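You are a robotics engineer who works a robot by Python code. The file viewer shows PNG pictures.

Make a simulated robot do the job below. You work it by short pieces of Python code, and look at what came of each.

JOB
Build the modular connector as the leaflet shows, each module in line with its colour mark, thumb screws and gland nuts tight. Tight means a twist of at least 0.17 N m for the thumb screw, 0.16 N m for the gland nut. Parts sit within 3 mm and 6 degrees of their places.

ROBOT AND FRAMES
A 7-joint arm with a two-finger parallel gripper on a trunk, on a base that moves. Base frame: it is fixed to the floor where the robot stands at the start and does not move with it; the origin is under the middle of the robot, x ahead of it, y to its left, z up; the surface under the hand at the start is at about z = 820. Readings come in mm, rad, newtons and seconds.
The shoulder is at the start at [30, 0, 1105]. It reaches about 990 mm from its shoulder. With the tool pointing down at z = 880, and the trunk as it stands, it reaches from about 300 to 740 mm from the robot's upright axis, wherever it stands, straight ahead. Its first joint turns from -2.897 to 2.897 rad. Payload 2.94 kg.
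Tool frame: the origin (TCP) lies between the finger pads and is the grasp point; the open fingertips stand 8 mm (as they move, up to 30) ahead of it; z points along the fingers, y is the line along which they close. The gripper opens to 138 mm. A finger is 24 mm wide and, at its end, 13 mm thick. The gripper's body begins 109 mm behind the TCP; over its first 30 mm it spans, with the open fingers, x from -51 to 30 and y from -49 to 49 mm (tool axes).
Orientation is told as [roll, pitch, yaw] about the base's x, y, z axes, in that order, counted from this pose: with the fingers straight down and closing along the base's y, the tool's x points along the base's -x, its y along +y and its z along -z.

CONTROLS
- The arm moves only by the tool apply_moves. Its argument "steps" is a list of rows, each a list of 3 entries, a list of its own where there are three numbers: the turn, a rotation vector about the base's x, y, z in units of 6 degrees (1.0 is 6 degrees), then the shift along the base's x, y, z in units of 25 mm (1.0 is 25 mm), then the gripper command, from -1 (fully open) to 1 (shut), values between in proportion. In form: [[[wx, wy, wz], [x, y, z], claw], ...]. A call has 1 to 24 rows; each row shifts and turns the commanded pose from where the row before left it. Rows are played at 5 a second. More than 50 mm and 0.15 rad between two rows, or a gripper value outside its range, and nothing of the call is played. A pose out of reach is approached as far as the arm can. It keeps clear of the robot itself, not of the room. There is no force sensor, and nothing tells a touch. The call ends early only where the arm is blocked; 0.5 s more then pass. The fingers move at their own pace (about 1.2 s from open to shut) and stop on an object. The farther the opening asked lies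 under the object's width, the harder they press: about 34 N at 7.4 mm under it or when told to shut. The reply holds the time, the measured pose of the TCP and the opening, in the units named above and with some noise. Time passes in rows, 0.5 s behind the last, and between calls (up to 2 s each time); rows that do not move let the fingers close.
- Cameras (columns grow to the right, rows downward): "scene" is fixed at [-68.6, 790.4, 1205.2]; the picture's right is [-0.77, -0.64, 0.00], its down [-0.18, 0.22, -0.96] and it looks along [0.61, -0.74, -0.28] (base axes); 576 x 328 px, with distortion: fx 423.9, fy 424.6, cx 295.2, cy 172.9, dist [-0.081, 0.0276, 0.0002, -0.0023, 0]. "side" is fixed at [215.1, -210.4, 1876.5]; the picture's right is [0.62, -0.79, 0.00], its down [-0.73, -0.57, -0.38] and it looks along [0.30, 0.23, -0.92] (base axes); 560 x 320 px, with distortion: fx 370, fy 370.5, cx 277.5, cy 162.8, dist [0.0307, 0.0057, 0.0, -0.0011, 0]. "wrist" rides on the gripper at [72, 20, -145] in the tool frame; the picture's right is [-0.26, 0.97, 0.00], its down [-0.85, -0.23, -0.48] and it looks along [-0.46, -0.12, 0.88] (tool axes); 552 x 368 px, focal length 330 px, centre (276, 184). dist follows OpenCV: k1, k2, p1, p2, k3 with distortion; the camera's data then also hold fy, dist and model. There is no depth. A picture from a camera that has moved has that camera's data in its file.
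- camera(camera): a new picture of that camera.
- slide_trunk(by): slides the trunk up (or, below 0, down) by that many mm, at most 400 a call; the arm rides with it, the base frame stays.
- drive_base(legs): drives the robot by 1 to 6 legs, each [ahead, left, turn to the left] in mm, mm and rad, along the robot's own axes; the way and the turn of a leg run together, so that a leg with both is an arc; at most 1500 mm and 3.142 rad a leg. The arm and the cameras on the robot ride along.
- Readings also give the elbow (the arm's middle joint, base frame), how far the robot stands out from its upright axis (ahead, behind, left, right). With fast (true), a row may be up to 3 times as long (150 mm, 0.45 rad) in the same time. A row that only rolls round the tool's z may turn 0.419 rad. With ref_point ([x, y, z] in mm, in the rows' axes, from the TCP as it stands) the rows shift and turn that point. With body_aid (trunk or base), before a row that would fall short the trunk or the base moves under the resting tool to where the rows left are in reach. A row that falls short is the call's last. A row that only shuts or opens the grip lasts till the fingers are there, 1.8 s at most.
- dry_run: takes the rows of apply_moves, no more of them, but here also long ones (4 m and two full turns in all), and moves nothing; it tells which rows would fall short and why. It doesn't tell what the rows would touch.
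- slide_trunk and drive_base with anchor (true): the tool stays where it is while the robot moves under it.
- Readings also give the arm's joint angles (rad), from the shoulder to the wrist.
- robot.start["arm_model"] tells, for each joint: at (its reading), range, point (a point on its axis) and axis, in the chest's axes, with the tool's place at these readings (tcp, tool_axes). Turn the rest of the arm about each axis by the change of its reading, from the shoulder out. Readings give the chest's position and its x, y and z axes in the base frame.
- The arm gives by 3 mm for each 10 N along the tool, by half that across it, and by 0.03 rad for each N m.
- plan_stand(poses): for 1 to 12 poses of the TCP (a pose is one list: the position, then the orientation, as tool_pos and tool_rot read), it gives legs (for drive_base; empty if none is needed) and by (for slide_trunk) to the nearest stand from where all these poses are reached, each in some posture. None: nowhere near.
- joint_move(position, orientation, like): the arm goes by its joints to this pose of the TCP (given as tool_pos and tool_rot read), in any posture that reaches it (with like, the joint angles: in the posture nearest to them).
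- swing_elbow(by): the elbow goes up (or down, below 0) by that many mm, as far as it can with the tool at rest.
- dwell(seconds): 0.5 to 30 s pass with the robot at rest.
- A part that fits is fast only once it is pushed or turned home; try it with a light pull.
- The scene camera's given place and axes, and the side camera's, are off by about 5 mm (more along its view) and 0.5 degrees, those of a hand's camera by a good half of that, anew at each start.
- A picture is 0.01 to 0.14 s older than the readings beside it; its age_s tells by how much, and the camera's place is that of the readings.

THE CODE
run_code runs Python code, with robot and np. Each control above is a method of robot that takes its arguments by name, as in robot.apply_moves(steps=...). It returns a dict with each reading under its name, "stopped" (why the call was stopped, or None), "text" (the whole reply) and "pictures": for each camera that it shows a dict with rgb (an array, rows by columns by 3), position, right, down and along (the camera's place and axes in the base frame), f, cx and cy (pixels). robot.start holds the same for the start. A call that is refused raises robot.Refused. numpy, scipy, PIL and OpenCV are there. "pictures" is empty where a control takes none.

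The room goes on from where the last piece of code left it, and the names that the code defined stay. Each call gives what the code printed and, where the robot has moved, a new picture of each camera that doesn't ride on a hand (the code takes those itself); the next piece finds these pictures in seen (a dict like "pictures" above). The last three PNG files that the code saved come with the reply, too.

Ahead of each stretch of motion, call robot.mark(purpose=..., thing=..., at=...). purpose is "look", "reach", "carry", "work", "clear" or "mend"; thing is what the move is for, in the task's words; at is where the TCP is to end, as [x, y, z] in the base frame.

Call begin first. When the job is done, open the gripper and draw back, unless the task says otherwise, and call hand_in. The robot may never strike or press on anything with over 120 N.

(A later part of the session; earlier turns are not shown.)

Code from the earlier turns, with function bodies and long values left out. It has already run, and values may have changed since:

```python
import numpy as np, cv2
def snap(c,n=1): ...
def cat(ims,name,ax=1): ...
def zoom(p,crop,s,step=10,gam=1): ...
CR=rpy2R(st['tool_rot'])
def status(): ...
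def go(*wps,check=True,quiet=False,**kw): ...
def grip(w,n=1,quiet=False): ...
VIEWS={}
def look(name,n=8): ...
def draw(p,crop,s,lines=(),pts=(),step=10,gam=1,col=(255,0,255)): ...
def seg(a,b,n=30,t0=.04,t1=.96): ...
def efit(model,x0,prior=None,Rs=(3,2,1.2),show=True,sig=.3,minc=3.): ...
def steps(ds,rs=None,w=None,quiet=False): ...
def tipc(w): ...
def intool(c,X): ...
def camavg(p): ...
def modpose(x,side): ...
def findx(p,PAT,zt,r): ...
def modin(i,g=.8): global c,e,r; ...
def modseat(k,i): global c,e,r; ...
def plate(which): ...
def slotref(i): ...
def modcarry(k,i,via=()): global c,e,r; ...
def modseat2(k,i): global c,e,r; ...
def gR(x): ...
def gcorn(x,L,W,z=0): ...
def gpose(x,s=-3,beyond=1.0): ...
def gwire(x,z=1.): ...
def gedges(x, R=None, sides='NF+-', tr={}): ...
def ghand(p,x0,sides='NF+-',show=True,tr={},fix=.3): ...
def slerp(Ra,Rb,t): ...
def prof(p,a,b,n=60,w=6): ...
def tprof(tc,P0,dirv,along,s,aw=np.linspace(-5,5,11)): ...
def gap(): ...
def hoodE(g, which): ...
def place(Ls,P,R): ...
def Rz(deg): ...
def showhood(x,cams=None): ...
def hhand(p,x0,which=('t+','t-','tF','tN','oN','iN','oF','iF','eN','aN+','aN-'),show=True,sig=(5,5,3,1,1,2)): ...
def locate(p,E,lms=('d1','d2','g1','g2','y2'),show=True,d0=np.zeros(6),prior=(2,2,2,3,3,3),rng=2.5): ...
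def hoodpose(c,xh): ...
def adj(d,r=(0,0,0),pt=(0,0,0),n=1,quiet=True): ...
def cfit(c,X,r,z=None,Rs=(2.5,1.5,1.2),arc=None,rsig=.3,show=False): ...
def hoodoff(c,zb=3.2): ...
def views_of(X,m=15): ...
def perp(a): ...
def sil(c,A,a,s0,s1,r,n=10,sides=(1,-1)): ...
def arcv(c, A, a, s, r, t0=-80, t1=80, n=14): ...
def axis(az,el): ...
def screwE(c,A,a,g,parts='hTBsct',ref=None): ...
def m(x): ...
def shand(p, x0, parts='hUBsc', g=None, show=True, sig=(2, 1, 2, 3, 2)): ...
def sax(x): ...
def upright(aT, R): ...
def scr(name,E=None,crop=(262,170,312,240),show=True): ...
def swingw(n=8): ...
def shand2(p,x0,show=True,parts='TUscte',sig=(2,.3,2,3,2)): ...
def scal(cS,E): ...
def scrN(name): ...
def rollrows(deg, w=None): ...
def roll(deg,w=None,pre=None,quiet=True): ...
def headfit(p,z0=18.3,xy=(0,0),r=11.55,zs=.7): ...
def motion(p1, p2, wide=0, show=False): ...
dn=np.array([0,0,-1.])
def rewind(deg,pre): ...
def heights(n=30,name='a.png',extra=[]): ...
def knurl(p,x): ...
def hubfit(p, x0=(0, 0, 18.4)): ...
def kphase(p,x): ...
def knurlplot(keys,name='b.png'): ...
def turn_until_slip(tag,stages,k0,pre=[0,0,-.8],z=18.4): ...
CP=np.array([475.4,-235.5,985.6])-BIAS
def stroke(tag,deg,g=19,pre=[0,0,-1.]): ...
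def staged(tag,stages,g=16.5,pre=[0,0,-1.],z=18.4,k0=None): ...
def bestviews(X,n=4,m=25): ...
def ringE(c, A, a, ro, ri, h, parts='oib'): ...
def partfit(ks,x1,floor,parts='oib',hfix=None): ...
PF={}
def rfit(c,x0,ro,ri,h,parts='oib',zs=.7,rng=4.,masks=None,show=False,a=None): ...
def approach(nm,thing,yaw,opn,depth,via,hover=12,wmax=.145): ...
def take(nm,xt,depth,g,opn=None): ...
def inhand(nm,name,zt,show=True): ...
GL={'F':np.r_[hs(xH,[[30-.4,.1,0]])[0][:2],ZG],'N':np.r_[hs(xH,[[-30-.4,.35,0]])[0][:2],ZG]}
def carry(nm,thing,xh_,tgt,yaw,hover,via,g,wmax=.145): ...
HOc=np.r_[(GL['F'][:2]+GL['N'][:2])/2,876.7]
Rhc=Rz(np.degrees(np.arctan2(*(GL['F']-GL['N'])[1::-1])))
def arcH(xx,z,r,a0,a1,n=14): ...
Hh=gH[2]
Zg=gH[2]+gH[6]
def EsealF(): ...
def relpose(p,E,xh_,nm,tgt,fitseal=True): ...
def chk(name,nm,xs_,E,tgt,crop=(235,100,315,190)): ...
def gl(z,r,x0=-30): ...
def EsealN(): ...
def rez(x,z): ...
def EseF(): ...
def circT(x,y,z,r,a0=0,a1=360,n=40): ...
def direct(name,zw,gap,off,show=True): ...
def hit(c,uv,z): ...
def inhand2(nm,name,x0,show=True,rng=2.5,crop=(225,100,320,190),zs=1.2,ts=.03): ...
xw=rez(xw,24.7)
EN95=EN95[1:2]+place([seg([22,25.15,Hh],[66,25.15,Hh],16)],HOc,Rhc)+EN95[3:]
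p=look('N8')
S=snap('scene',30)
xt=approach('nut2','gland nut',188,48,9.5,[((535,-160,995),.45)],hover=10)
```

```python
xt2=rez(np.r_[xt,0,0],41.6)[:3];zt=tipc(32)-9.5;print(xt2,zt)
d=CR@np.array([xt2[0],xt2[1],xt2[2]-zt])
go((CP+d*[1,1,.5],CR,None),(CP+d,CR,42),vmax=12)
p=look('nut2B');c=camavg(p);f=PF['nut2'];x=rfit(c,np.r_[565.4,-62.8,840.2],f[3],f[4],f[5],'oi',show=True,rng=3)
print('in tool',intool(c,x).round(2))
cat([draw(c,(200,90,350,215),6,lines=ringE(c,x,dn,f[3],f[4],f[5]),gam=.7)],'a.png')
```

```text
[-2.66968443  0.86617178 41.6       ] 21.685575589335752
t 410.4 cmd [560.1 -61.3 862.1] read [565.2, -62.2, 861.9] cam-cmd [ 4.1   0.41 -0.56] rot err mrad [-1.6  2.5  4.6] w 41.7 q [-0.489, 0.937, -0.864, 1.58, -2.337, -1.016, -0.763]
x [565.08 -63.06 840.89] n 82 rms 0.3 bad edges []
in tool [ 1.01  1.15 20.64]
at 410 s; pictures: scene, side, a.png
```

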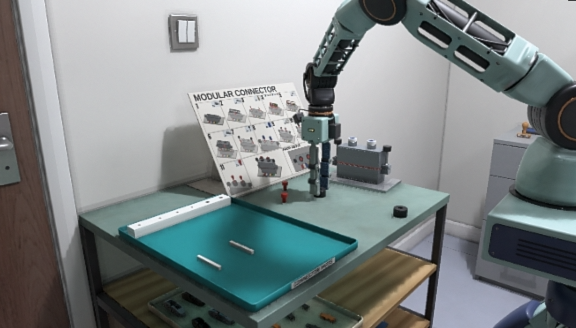

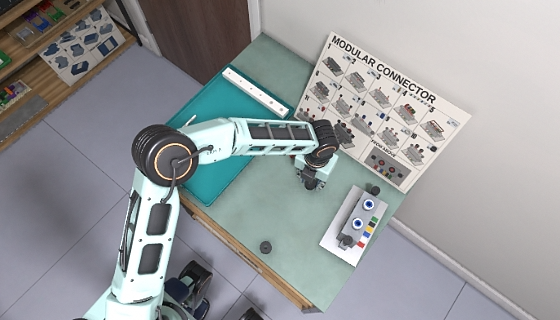

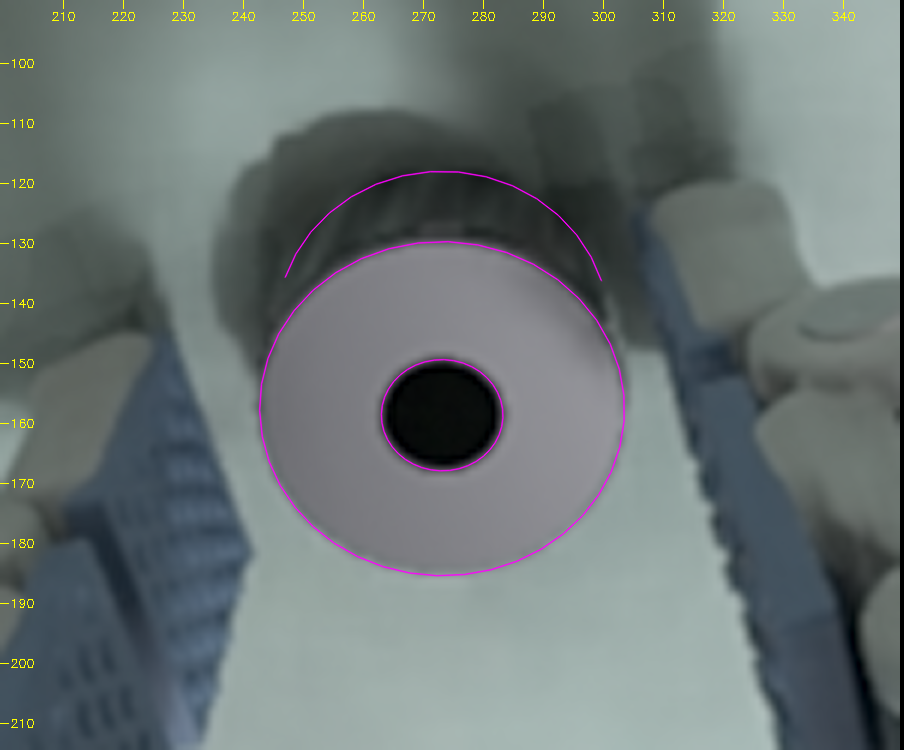

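```python
steps([CR@np.array([.6,.6,0])],w=24,quiet=True);grip(24)
look('nut2G');xn=inhand2('nut2','nut2G',[0,0,21.5,0,0],crop=(225,105,325,200))
```

```text
t 411.4 cmd [560.8 -61.9 862.1] read [565.2, -62.2, 861.9] cam-cmd [ 3.44  0.9  -0.67] rot err mrad [-1.7  2.3  4.5] w 33.9 q [-0.489, 0.937, -0.864, 1.581, -2.337, -1.014, -0.763]
in hand [ 1.464  0.5   19.611  0.016  0.015] rms 0.26
at 411 s; pictures: scene, side, b.png
```

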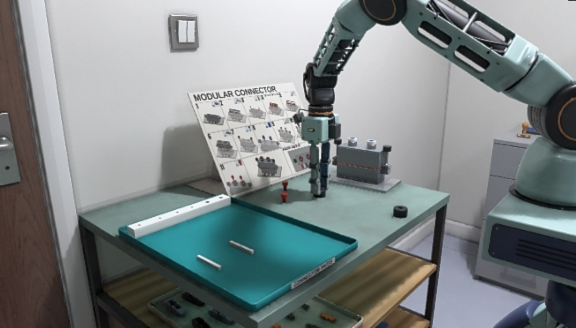

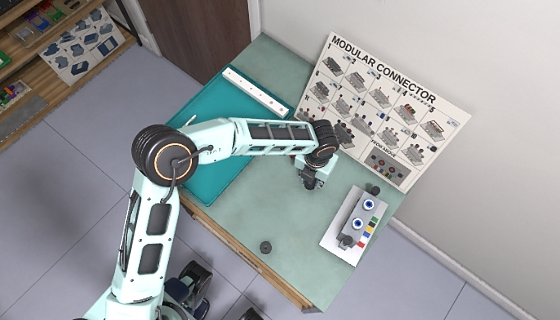

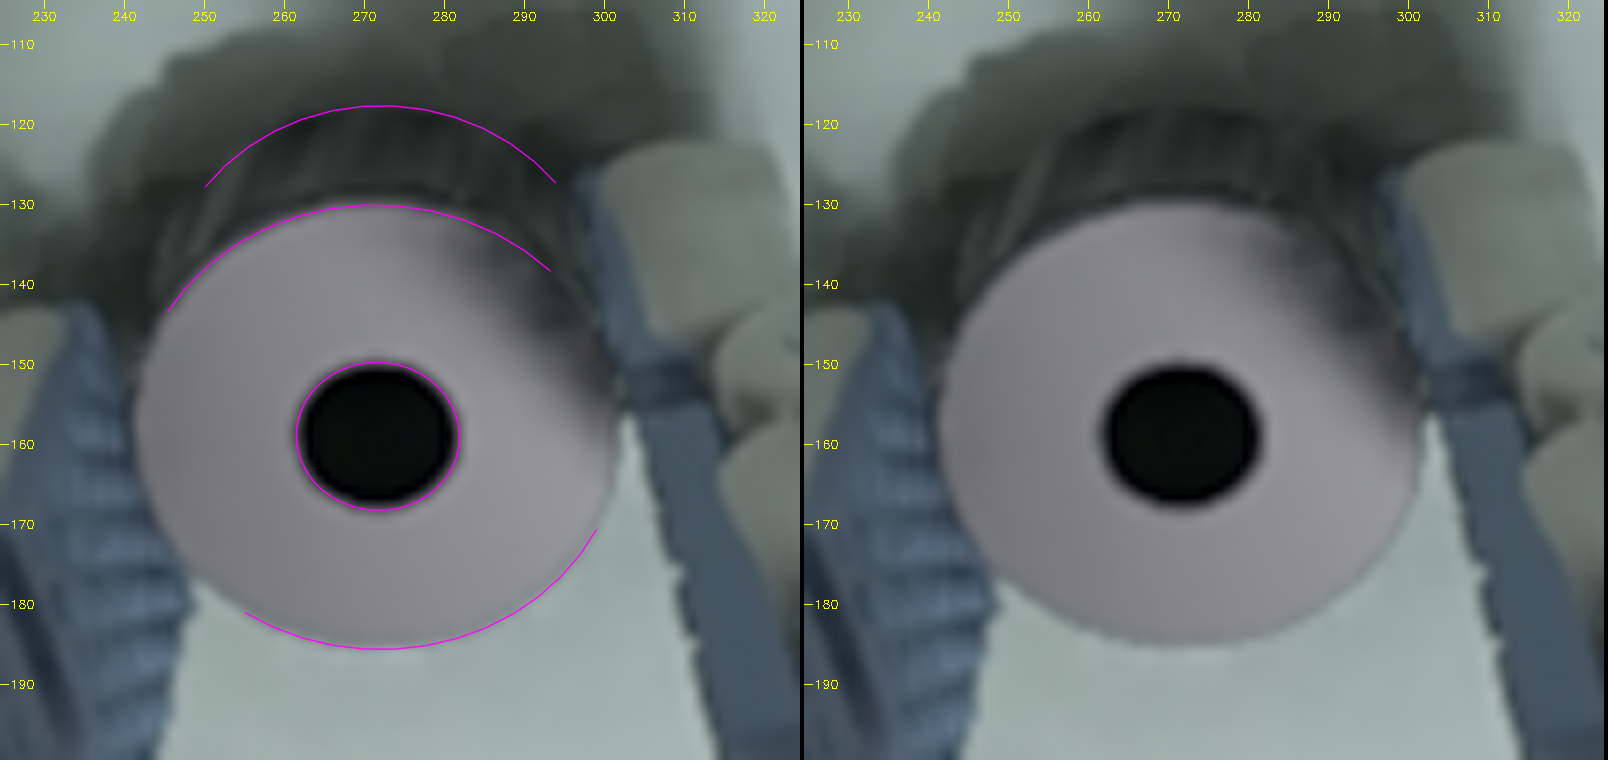

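```python
PF['nut2'][5]=PF['nut1'][5]=20.
xn=rez(np.r_[xn[:3],0,0],20.7);xn[1]=.15;print(xn)
bT=carry('nut2','gland nut',xn,GL['F'],283,14.5,[((562,-68,925),.3),((568,-165,1008),.85)],24)
p=look('Q0')
E283F=place([seg([-66,25.15,Hh],[66,25.15,Hh],44),seg([-66,-25.15,Hh],[-22,-25.15,Hh],16),seg([-66.1,12,Hh],[-66.1,25,Hh],8),seg([66.1,12,Hh],[66.1,25,Hh],8),arcH(-30,Hh,12.94,10,100),arcH(30,Hh,12.94,50,110)],HOc,Rhc)
c,off=relpose(p,E283F,xn,'nut2',GL['F'])
cat([draw(c,(150,20,490,230),5,lines=E283F,step=50,gam=.8)],'a.png')
x_=inhand2('nut2','Q0',xn,crop=(225,95,325,200))
```

```text
[ 0.99673832  0.15       20.7         0.          0.        ]
t 414.7 cmd [ 571.4 -230.2  994.6] read [577.0, -232.0, 994.6] cam-cmd [ 4.14 -1.08 -0.13] rot err mrad [ 0.7 -4.   6. ] w 33.9 q [-0.063, 0.805, -0.759, 1.25, -2.595, -1.288, -2.487]
bottom - target (housing axes) [ 2.33  1.45 16.48] tilt [ 0.003 -0.004] true-cmd [4.46 0.24 0.99] rms 0.48
in hand [ 1.095  0.404 20.976  0.005 -0.004] rms 0.48
at 415 s; pictures: scene, side, a.png, b.png
```

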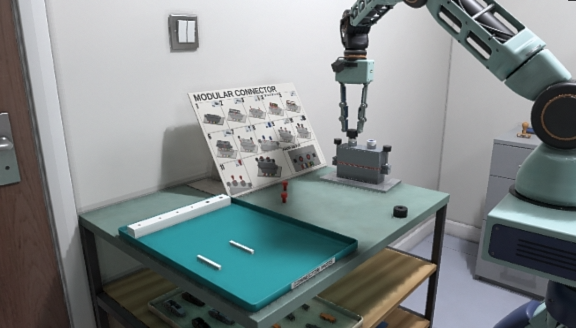

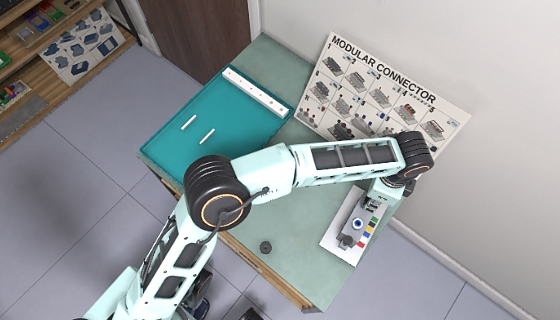

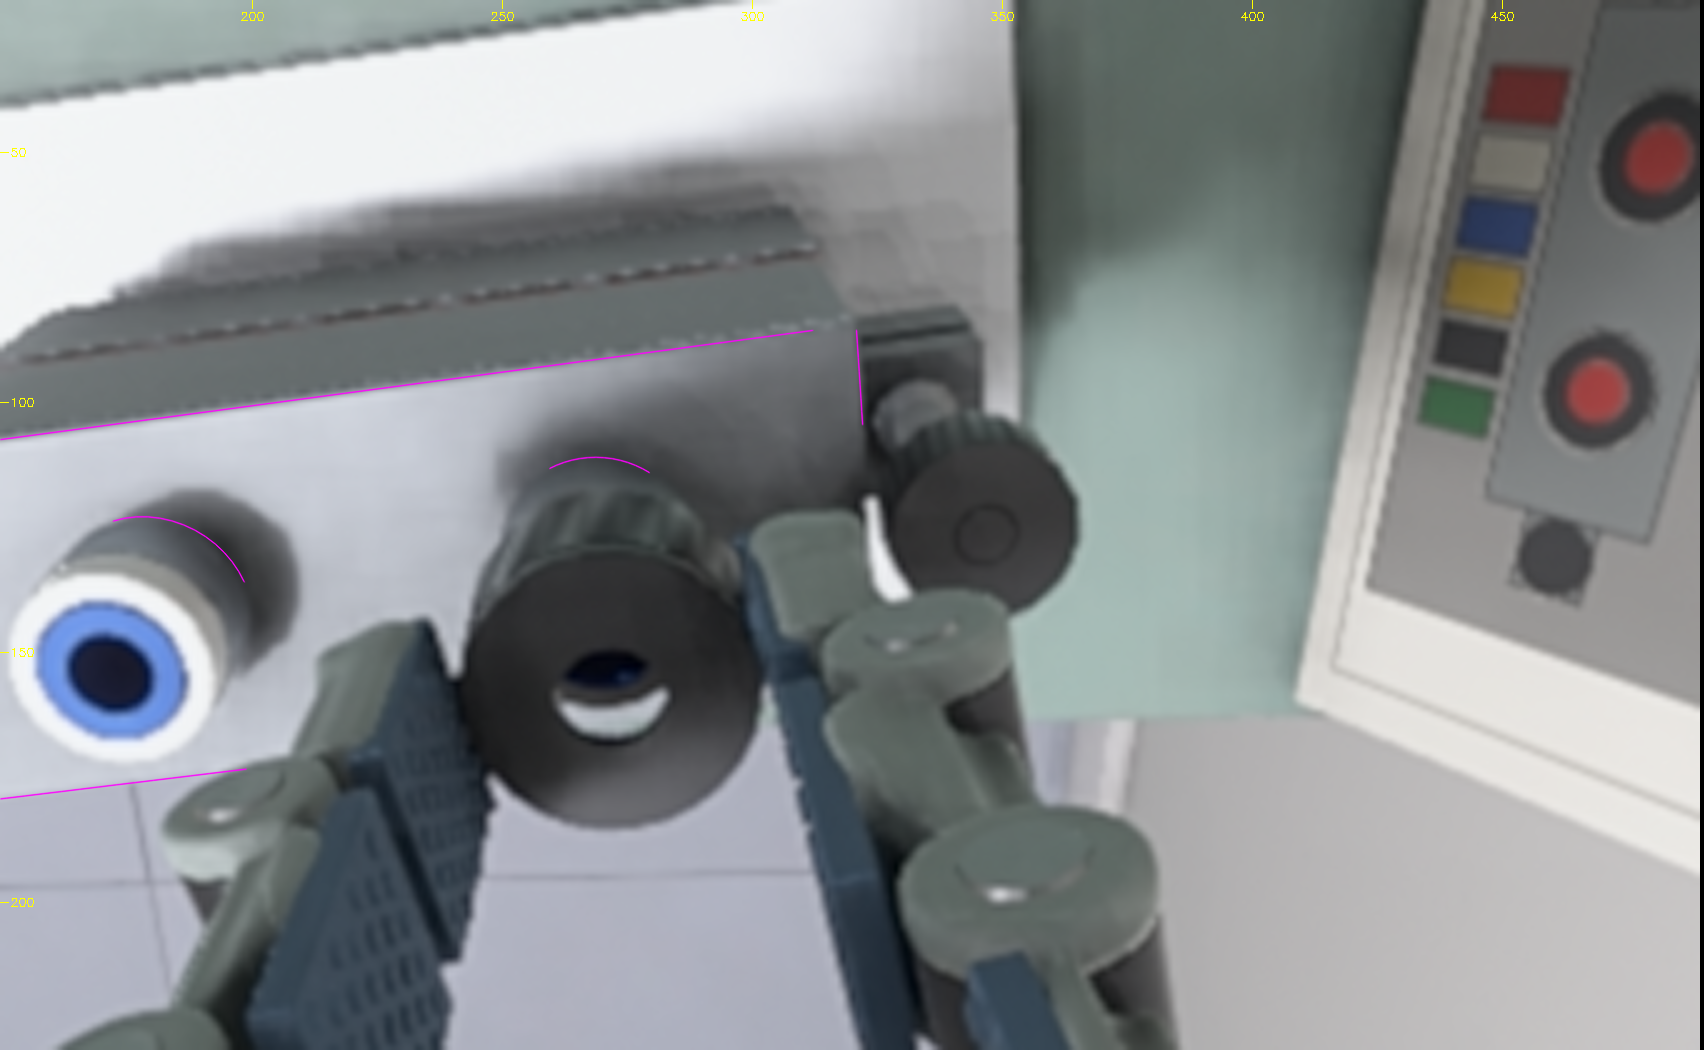

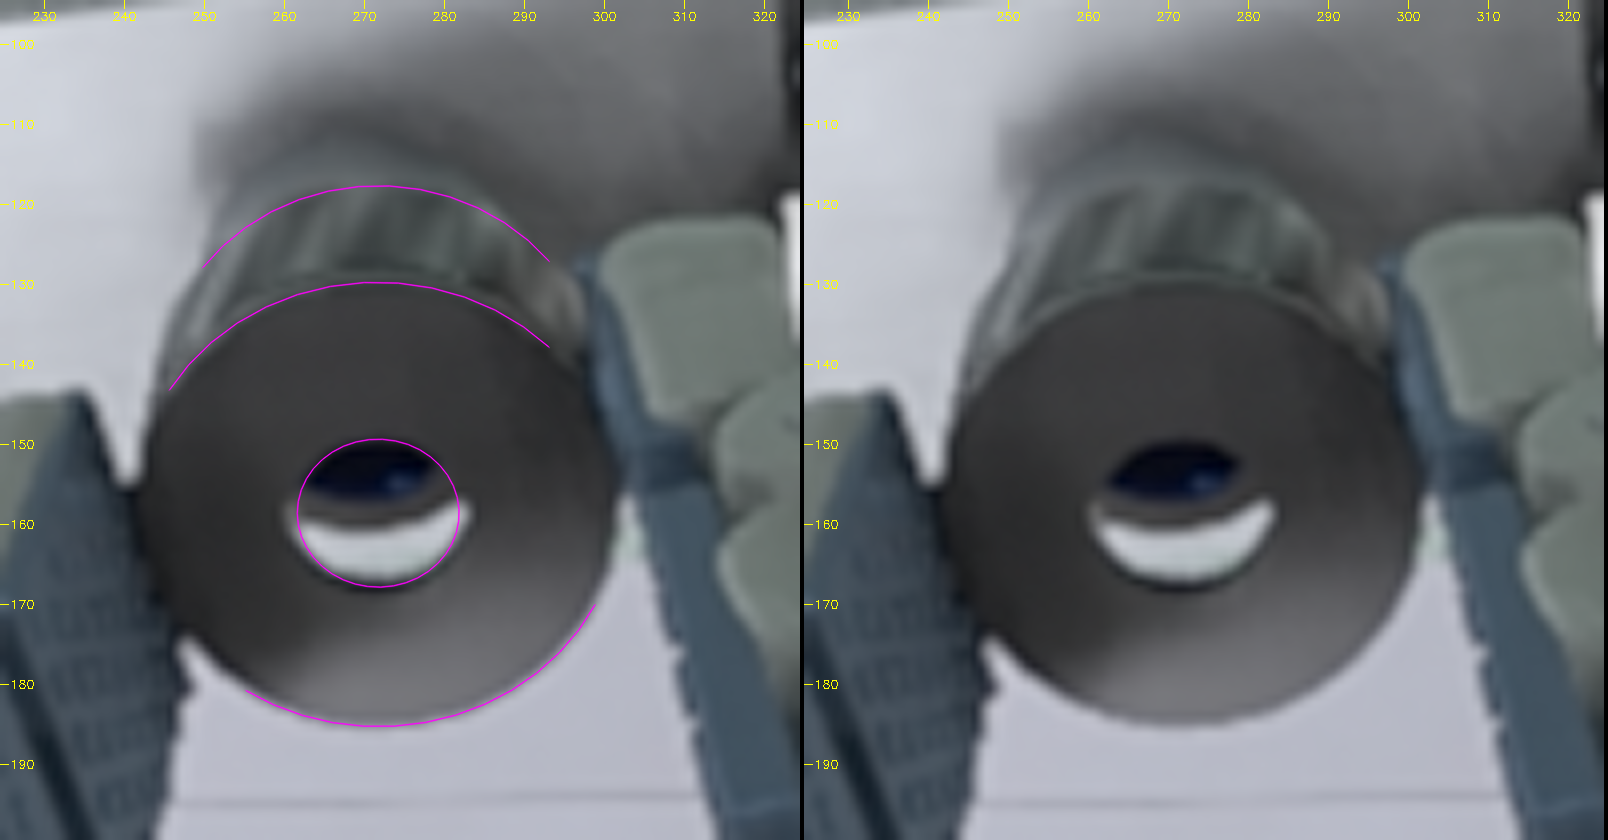

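```python
E283F=place([seg([-66,25.15,Hh],[40,25.15,Hh],36),seg([-66,-25.15,Hh],[-22,-25.15,Hh],16),seg([-66.1,12,Hh],[-66.1,25,Hh],8),seg([-66.1,-25,Hh],[-66.1,-12,Hh],8),seg([66.1,-8,Hh],[66.1,22,Hh],12),arcH(-30,Zg+8.2,12.4,170,350,24),arcH(-30,Zg+8.2,9.05,0,360,30),arcH(-30,Zg+8.2,5.25,0,360,20),arcH(30,Hh,12.94,60,115)],HOc,Rhc)
c,off=relpose(VIEWS['Q0'],E283F,xn,'nut2',GL['F']);print(c['d'].round(2),[round(float(np.median(r)),2) for r in efit.res if len(r)])
cat([draw(c,(90,60,370,210),7,lines=E283F,step=50,gam=.7)],'a.png')
```

```text
bottom - target (housing axes) [ 2.25  1.39 17.27] tilt [0.008 0.003] true-cmd [ 4.21 -0.15  1.77] rms 0.4
[ 0.07  0.92  1.9   3.18 -3.24  0.58] [-0.26, 0.14, 0.38, 0.15, -0.36, 0.25, -0.37, 0.03, -1.01]
at 415 s; pictures: a.png
```

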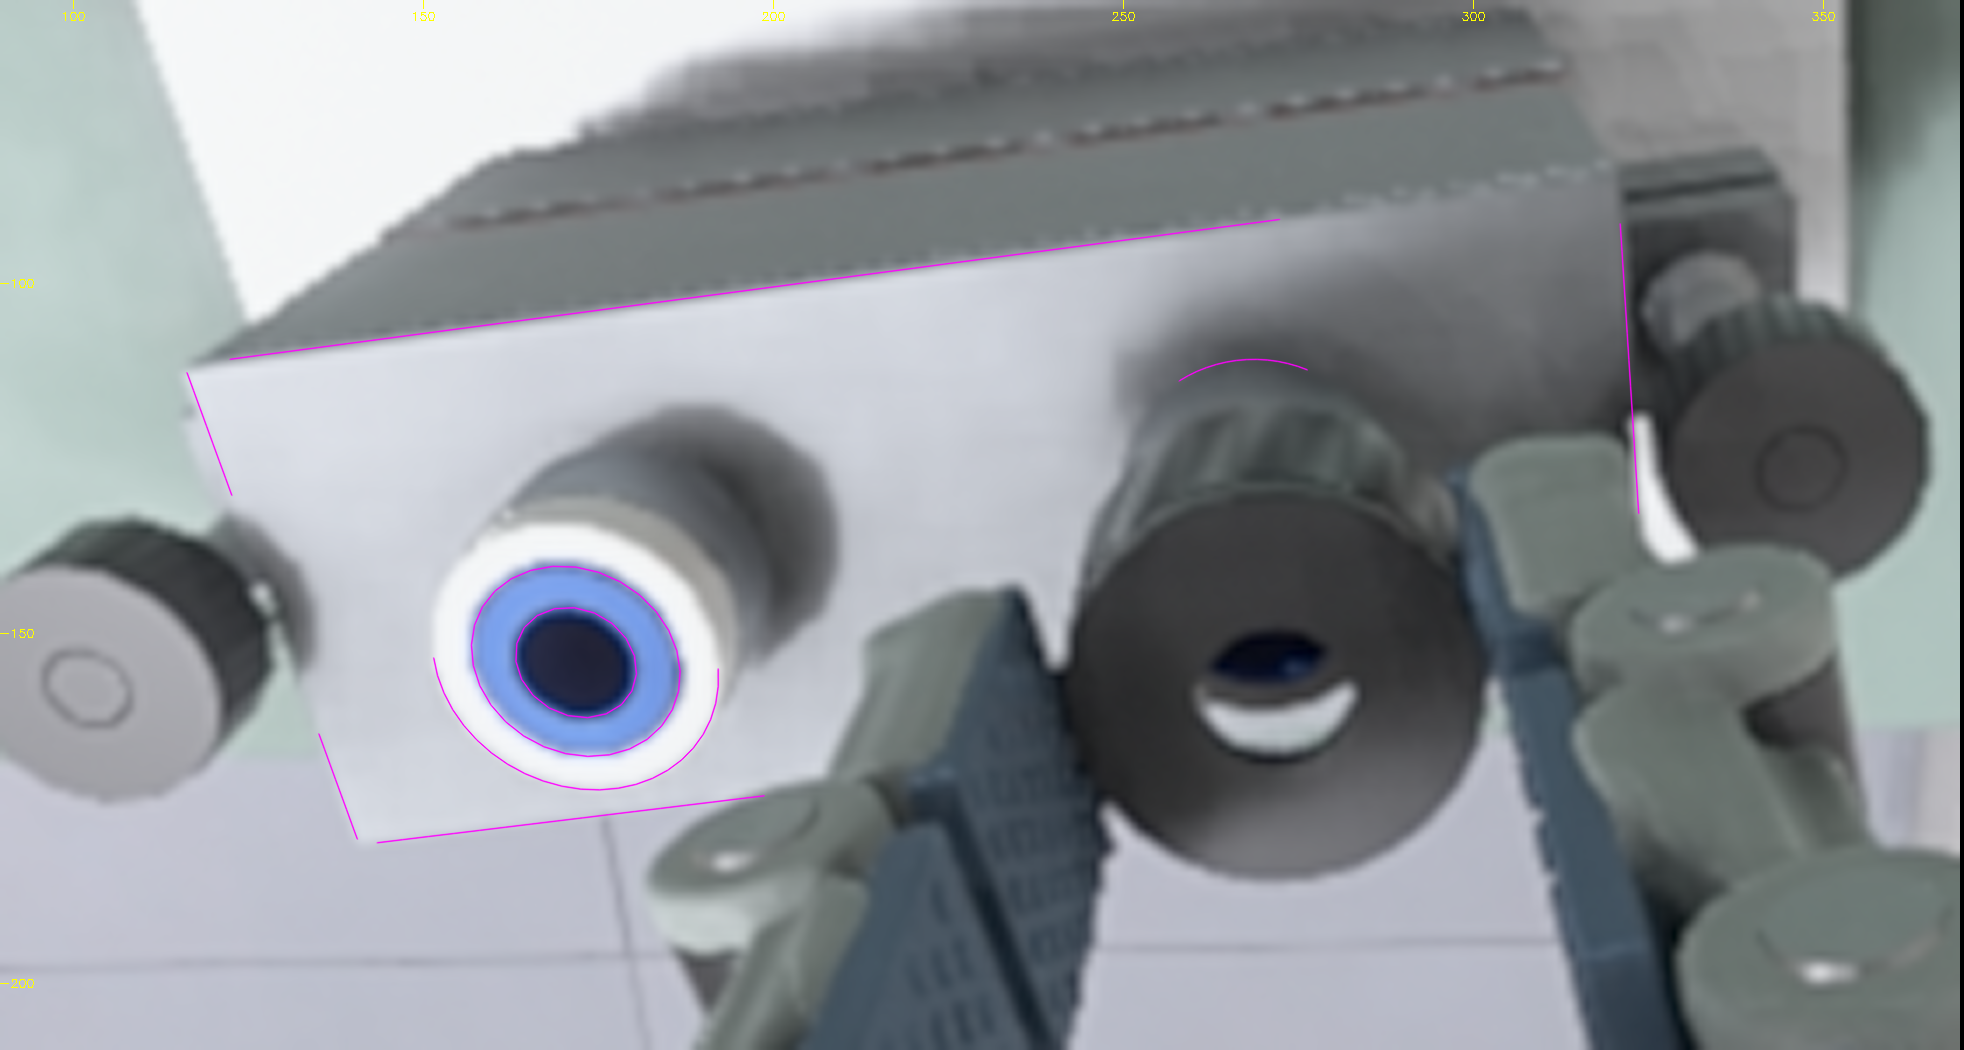

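```python
adj([-off[0],-off[1],10.2-16.9],r=(0,0,19),pt=xn[:3],n=3)
c,off=chk('Q1','nut2',xn,E283F,GL['F'],crop=(225,95,320,195));print(c['d'].round(2),[round(float(np.median(r)),2) for r in efit.res if len(r)]);status()
cat([draw(c,(90,60,370,260),6,lines=E283F,step=50,gam=.7)],'b.png')
```

```text
bottom - target (housing axes) [-2.04  0.16  9.94] tilt [0.007 0.002] true-cmd [ 2.15 -0.14  1.14] rms 0.42
[-0.63  1.91  1.96  1.82 -2.61  1.3 ] [-0.3, 0.17, 0.63, 0.22, -0.38, 0.4, -0.47, 0.01, -0.41]
t 415.6 cmd [ 569.6 -231.8  987.9] read [573.5, -233.6, 987.0] cam-cmd [ 2.79 -2.05 -0.81] rot err mrad [ 0.6 -4.6  0.2] w 33.9 q [-0.03, 0.782, -0.691, 1.276, -2.646, -1.25, -2.796]
at 416 s; pictures: scene, side, a.png, b.png
```

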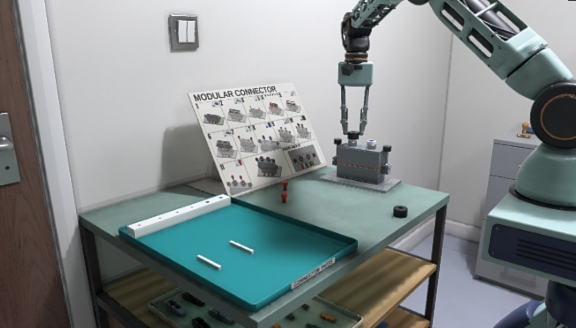

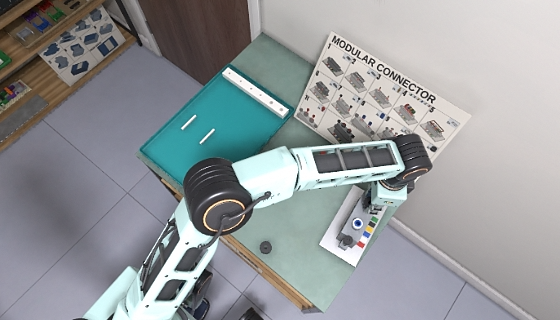

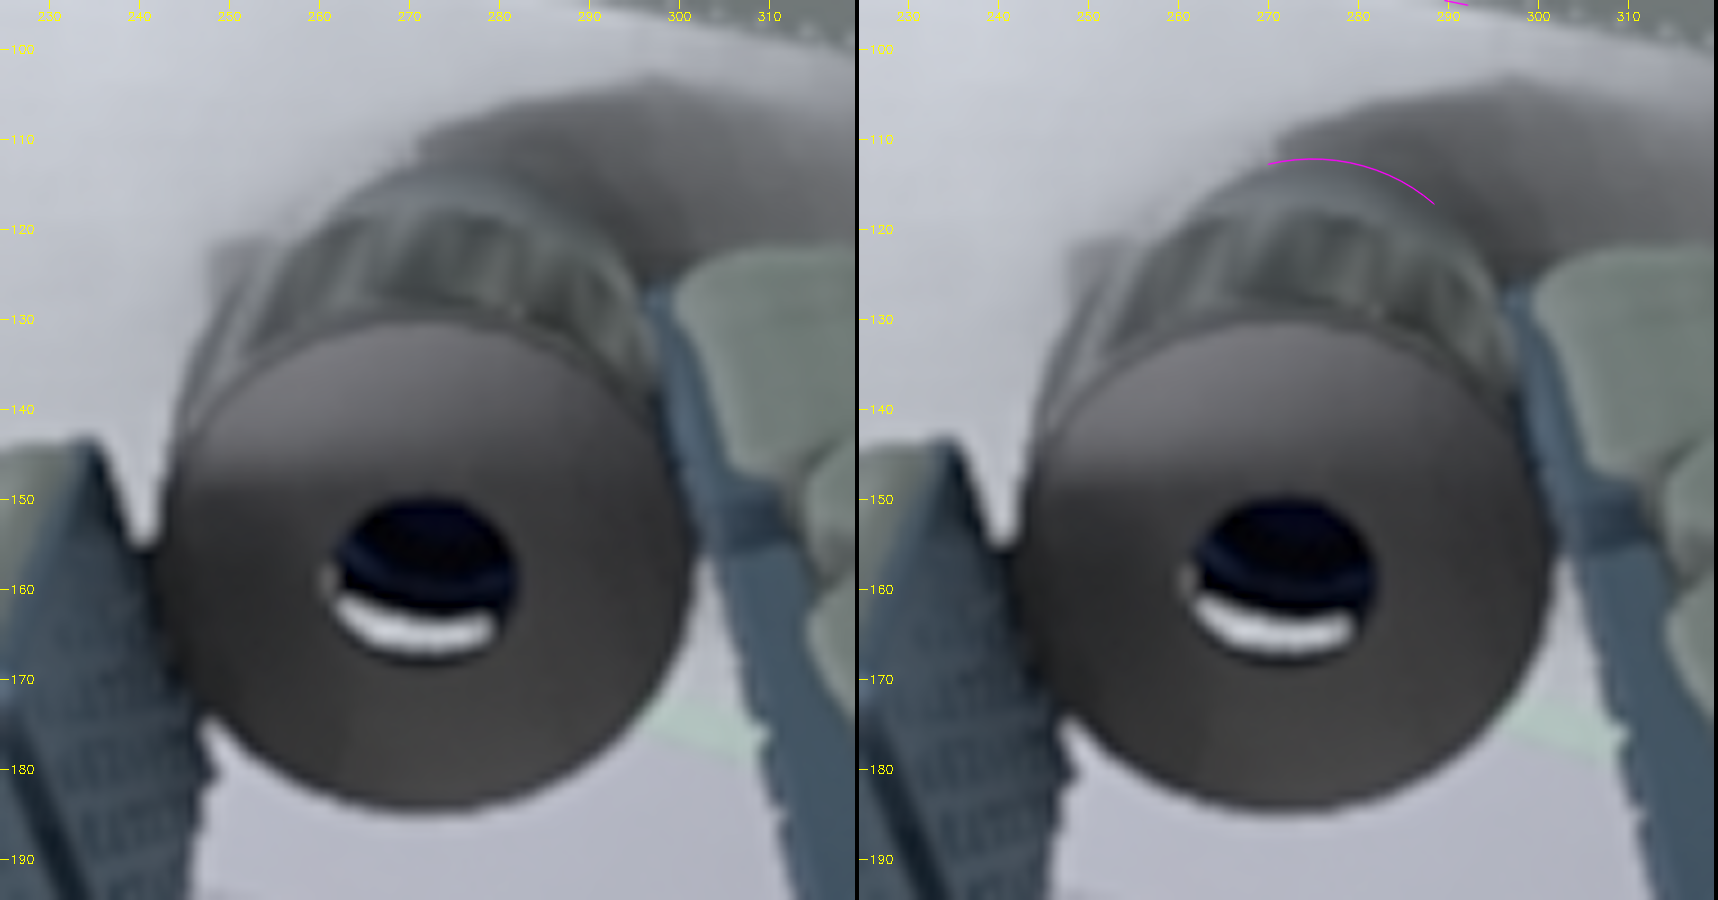

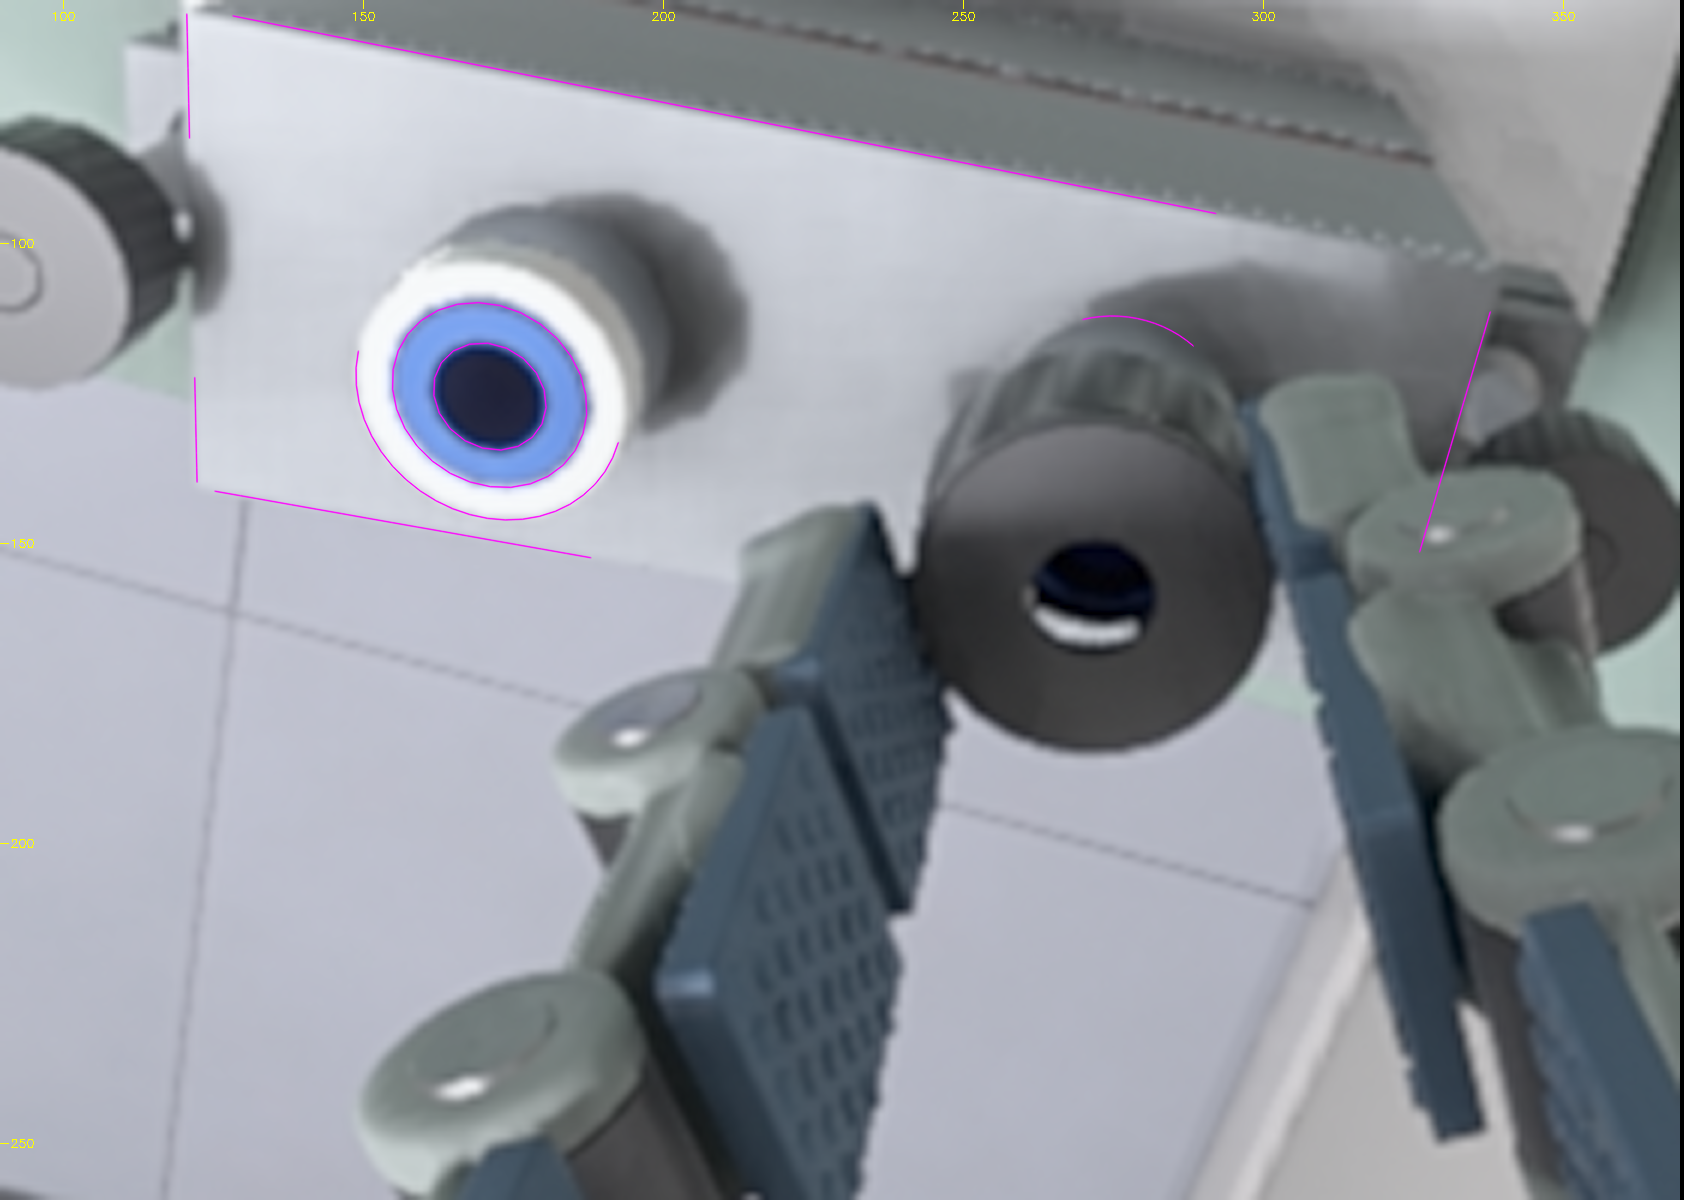

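```python
E283F[4]=place([seg([66.1,8,Hh],[66.1,23,Hh],10)],HOc,Rhc)[0]
adj([-off[0]*.85,-off[1],-.4],n=1)
c,off=chk('Q2','nut2',xn,E283F,GL['F'],crop=(225,95,320,195));print(c['d'].round(2),[round(float(np.median(r)),2) for r in efit.res if len(r)]);status()
```

```text
bottom - target (housing axes) [-0.21  0.17 10.05] tilt [0.006 0.001] true-cmd [2.3  0.05 1.65] rms 0.45
[-0.48  1.2   1.24  2.04 -4.02  2.21] [-0.27, 0.16, 0.59, 0.15, -0.4, 0.42, -0.62, -0.04, 0.28]
t 416.3 cmd [ 571.4 -231.7  987.5] read [575.3, -234.0, 988.0] cam-cmd [ 2.78 -1.15  0.41] rot err mrad [-0.5 -2.  10.2] w 33.9 q [-0.028, 0.785, -0.688, 1.265, -2.648, -1.253, -2.8]
at 416 s; pictures: scene, side, a.png
```

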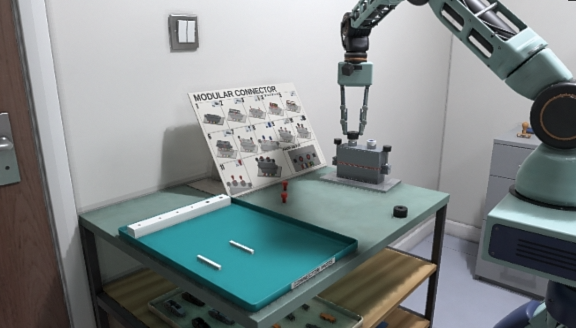

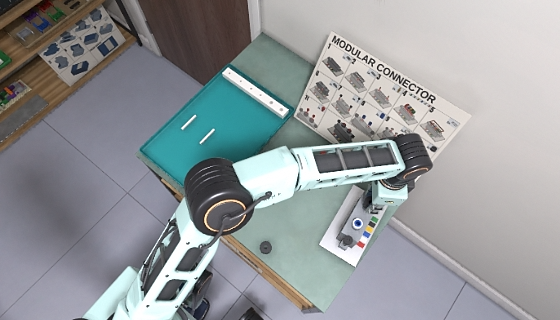

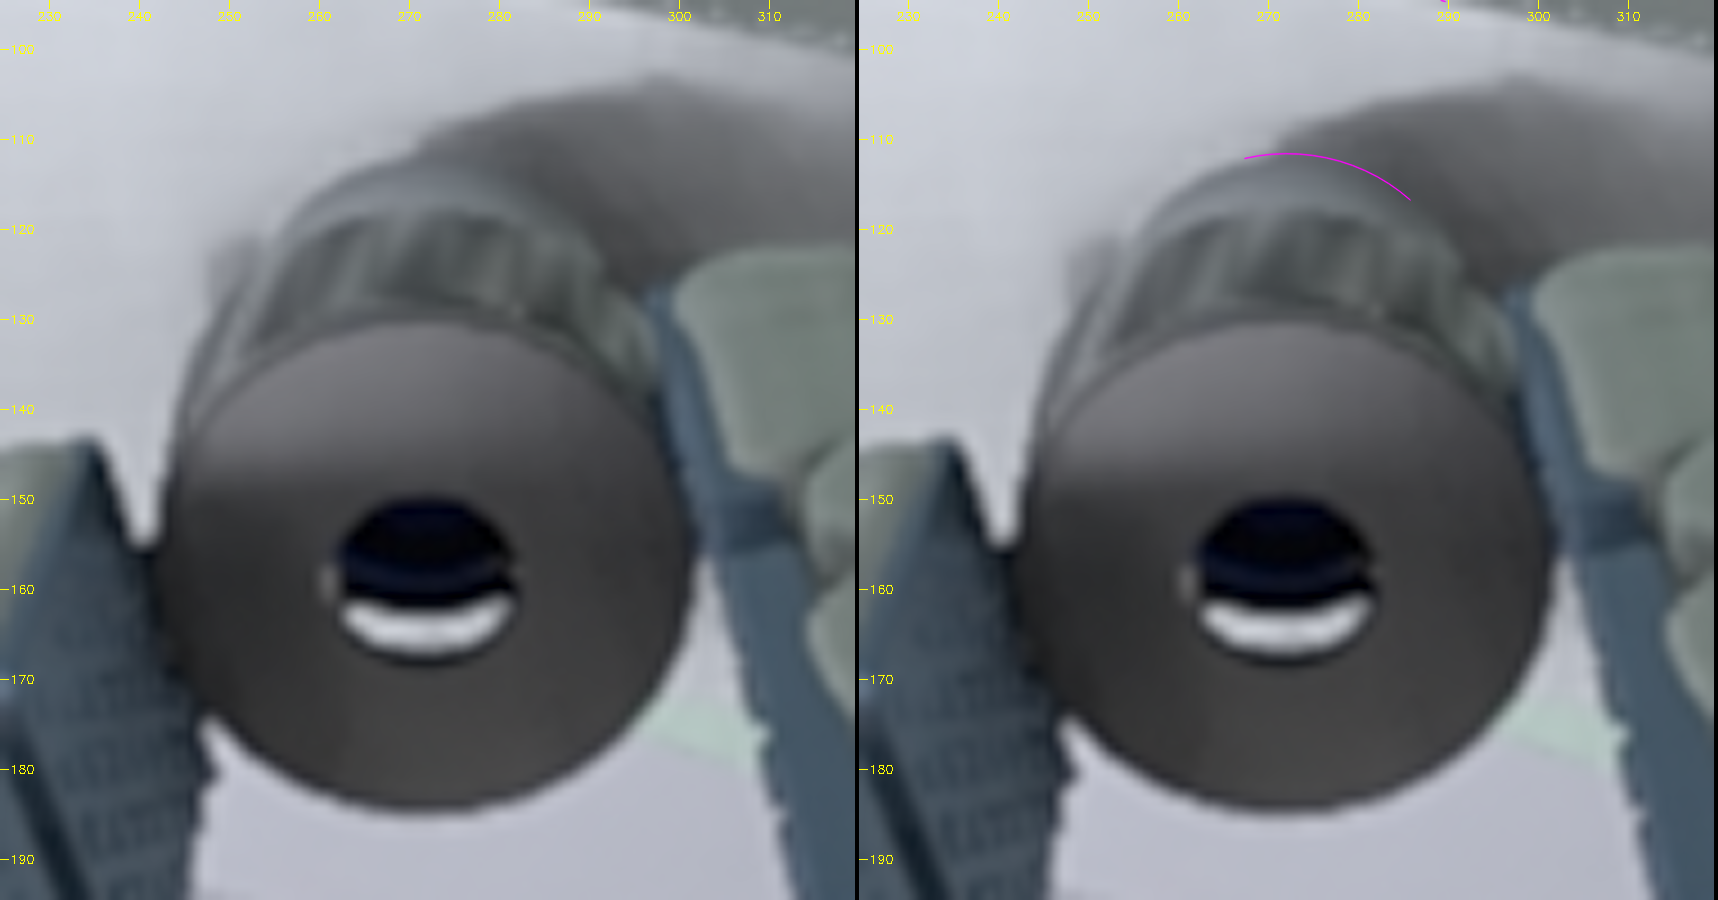

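```python
steps([[.1,-.1,-2],[0,0,-2],[0,0,-2]],quiet=True)
c,off=chk('Q3','nut2',xn,E283F,GL['F'],crop=(225,95,320,195));status()
```

```text
bottom - target (housing axes) [0.04 1.52 3.05] tilt [0.006 0.002] true-cmd [2.34 1.49 0.65] rms 0.45
t 417.2 cmd [ 571.5 -231.8  981.5] read [575.6, -231.6, 979.9] cam-cmd [ 3.64  0.17 -1.36] rot err mrad [ 1.  -3.7 10.3] w 33.9 q [-0.03, 0.792, -0.684, 1.278, -2.644, -1.237, -2.801]
at 417 s; pictures: scene, side, a.png
```

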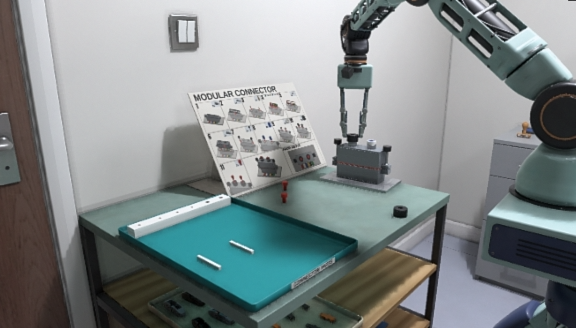

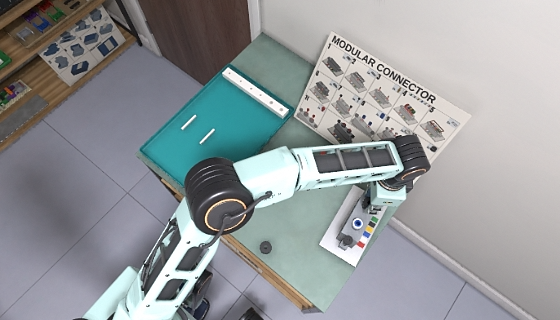

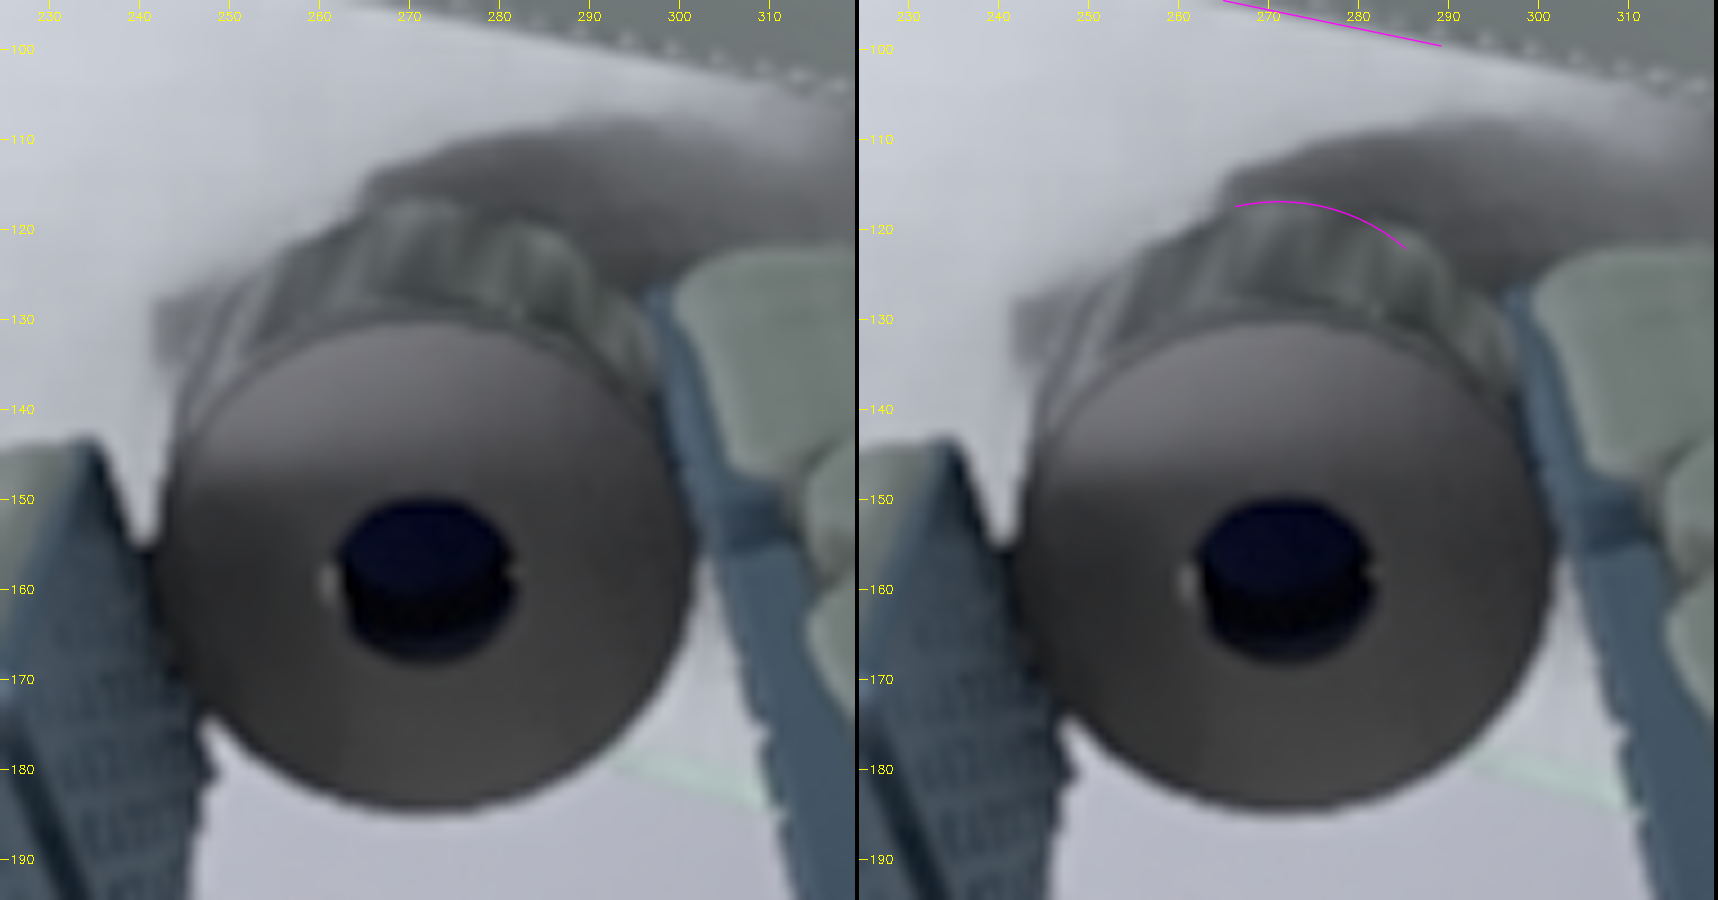

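```python
E283F=E283F[:-1]
steps([[.1,-1.2,-1],[0,0,-2.5],[0,0,-2.5]],quiet=True)
c,off=chk('Q4','nut2',xn,E283F,GL['F'],crop=(225,95,320,195));status()
```

```text
bottom - target (housing axes) [-0.31  1.19 -0.53] tilt [0.007 0.003] true-cmd [1.87 2.26 3.07] rms 0.45
t 418.0 cmd [ 571.6 -233.   975.5] read [574.7, -232.6, 976.4] cam-cmd [2.41 0.75 0.85] rot err mrad [ 2.2 -3.3 10.7] w 33.9 q [-0.026, 0.796, -0.682, 1.279, -2.641, -1.232, -2.806]
at 418 s; pictures: scene, side, a.png
```

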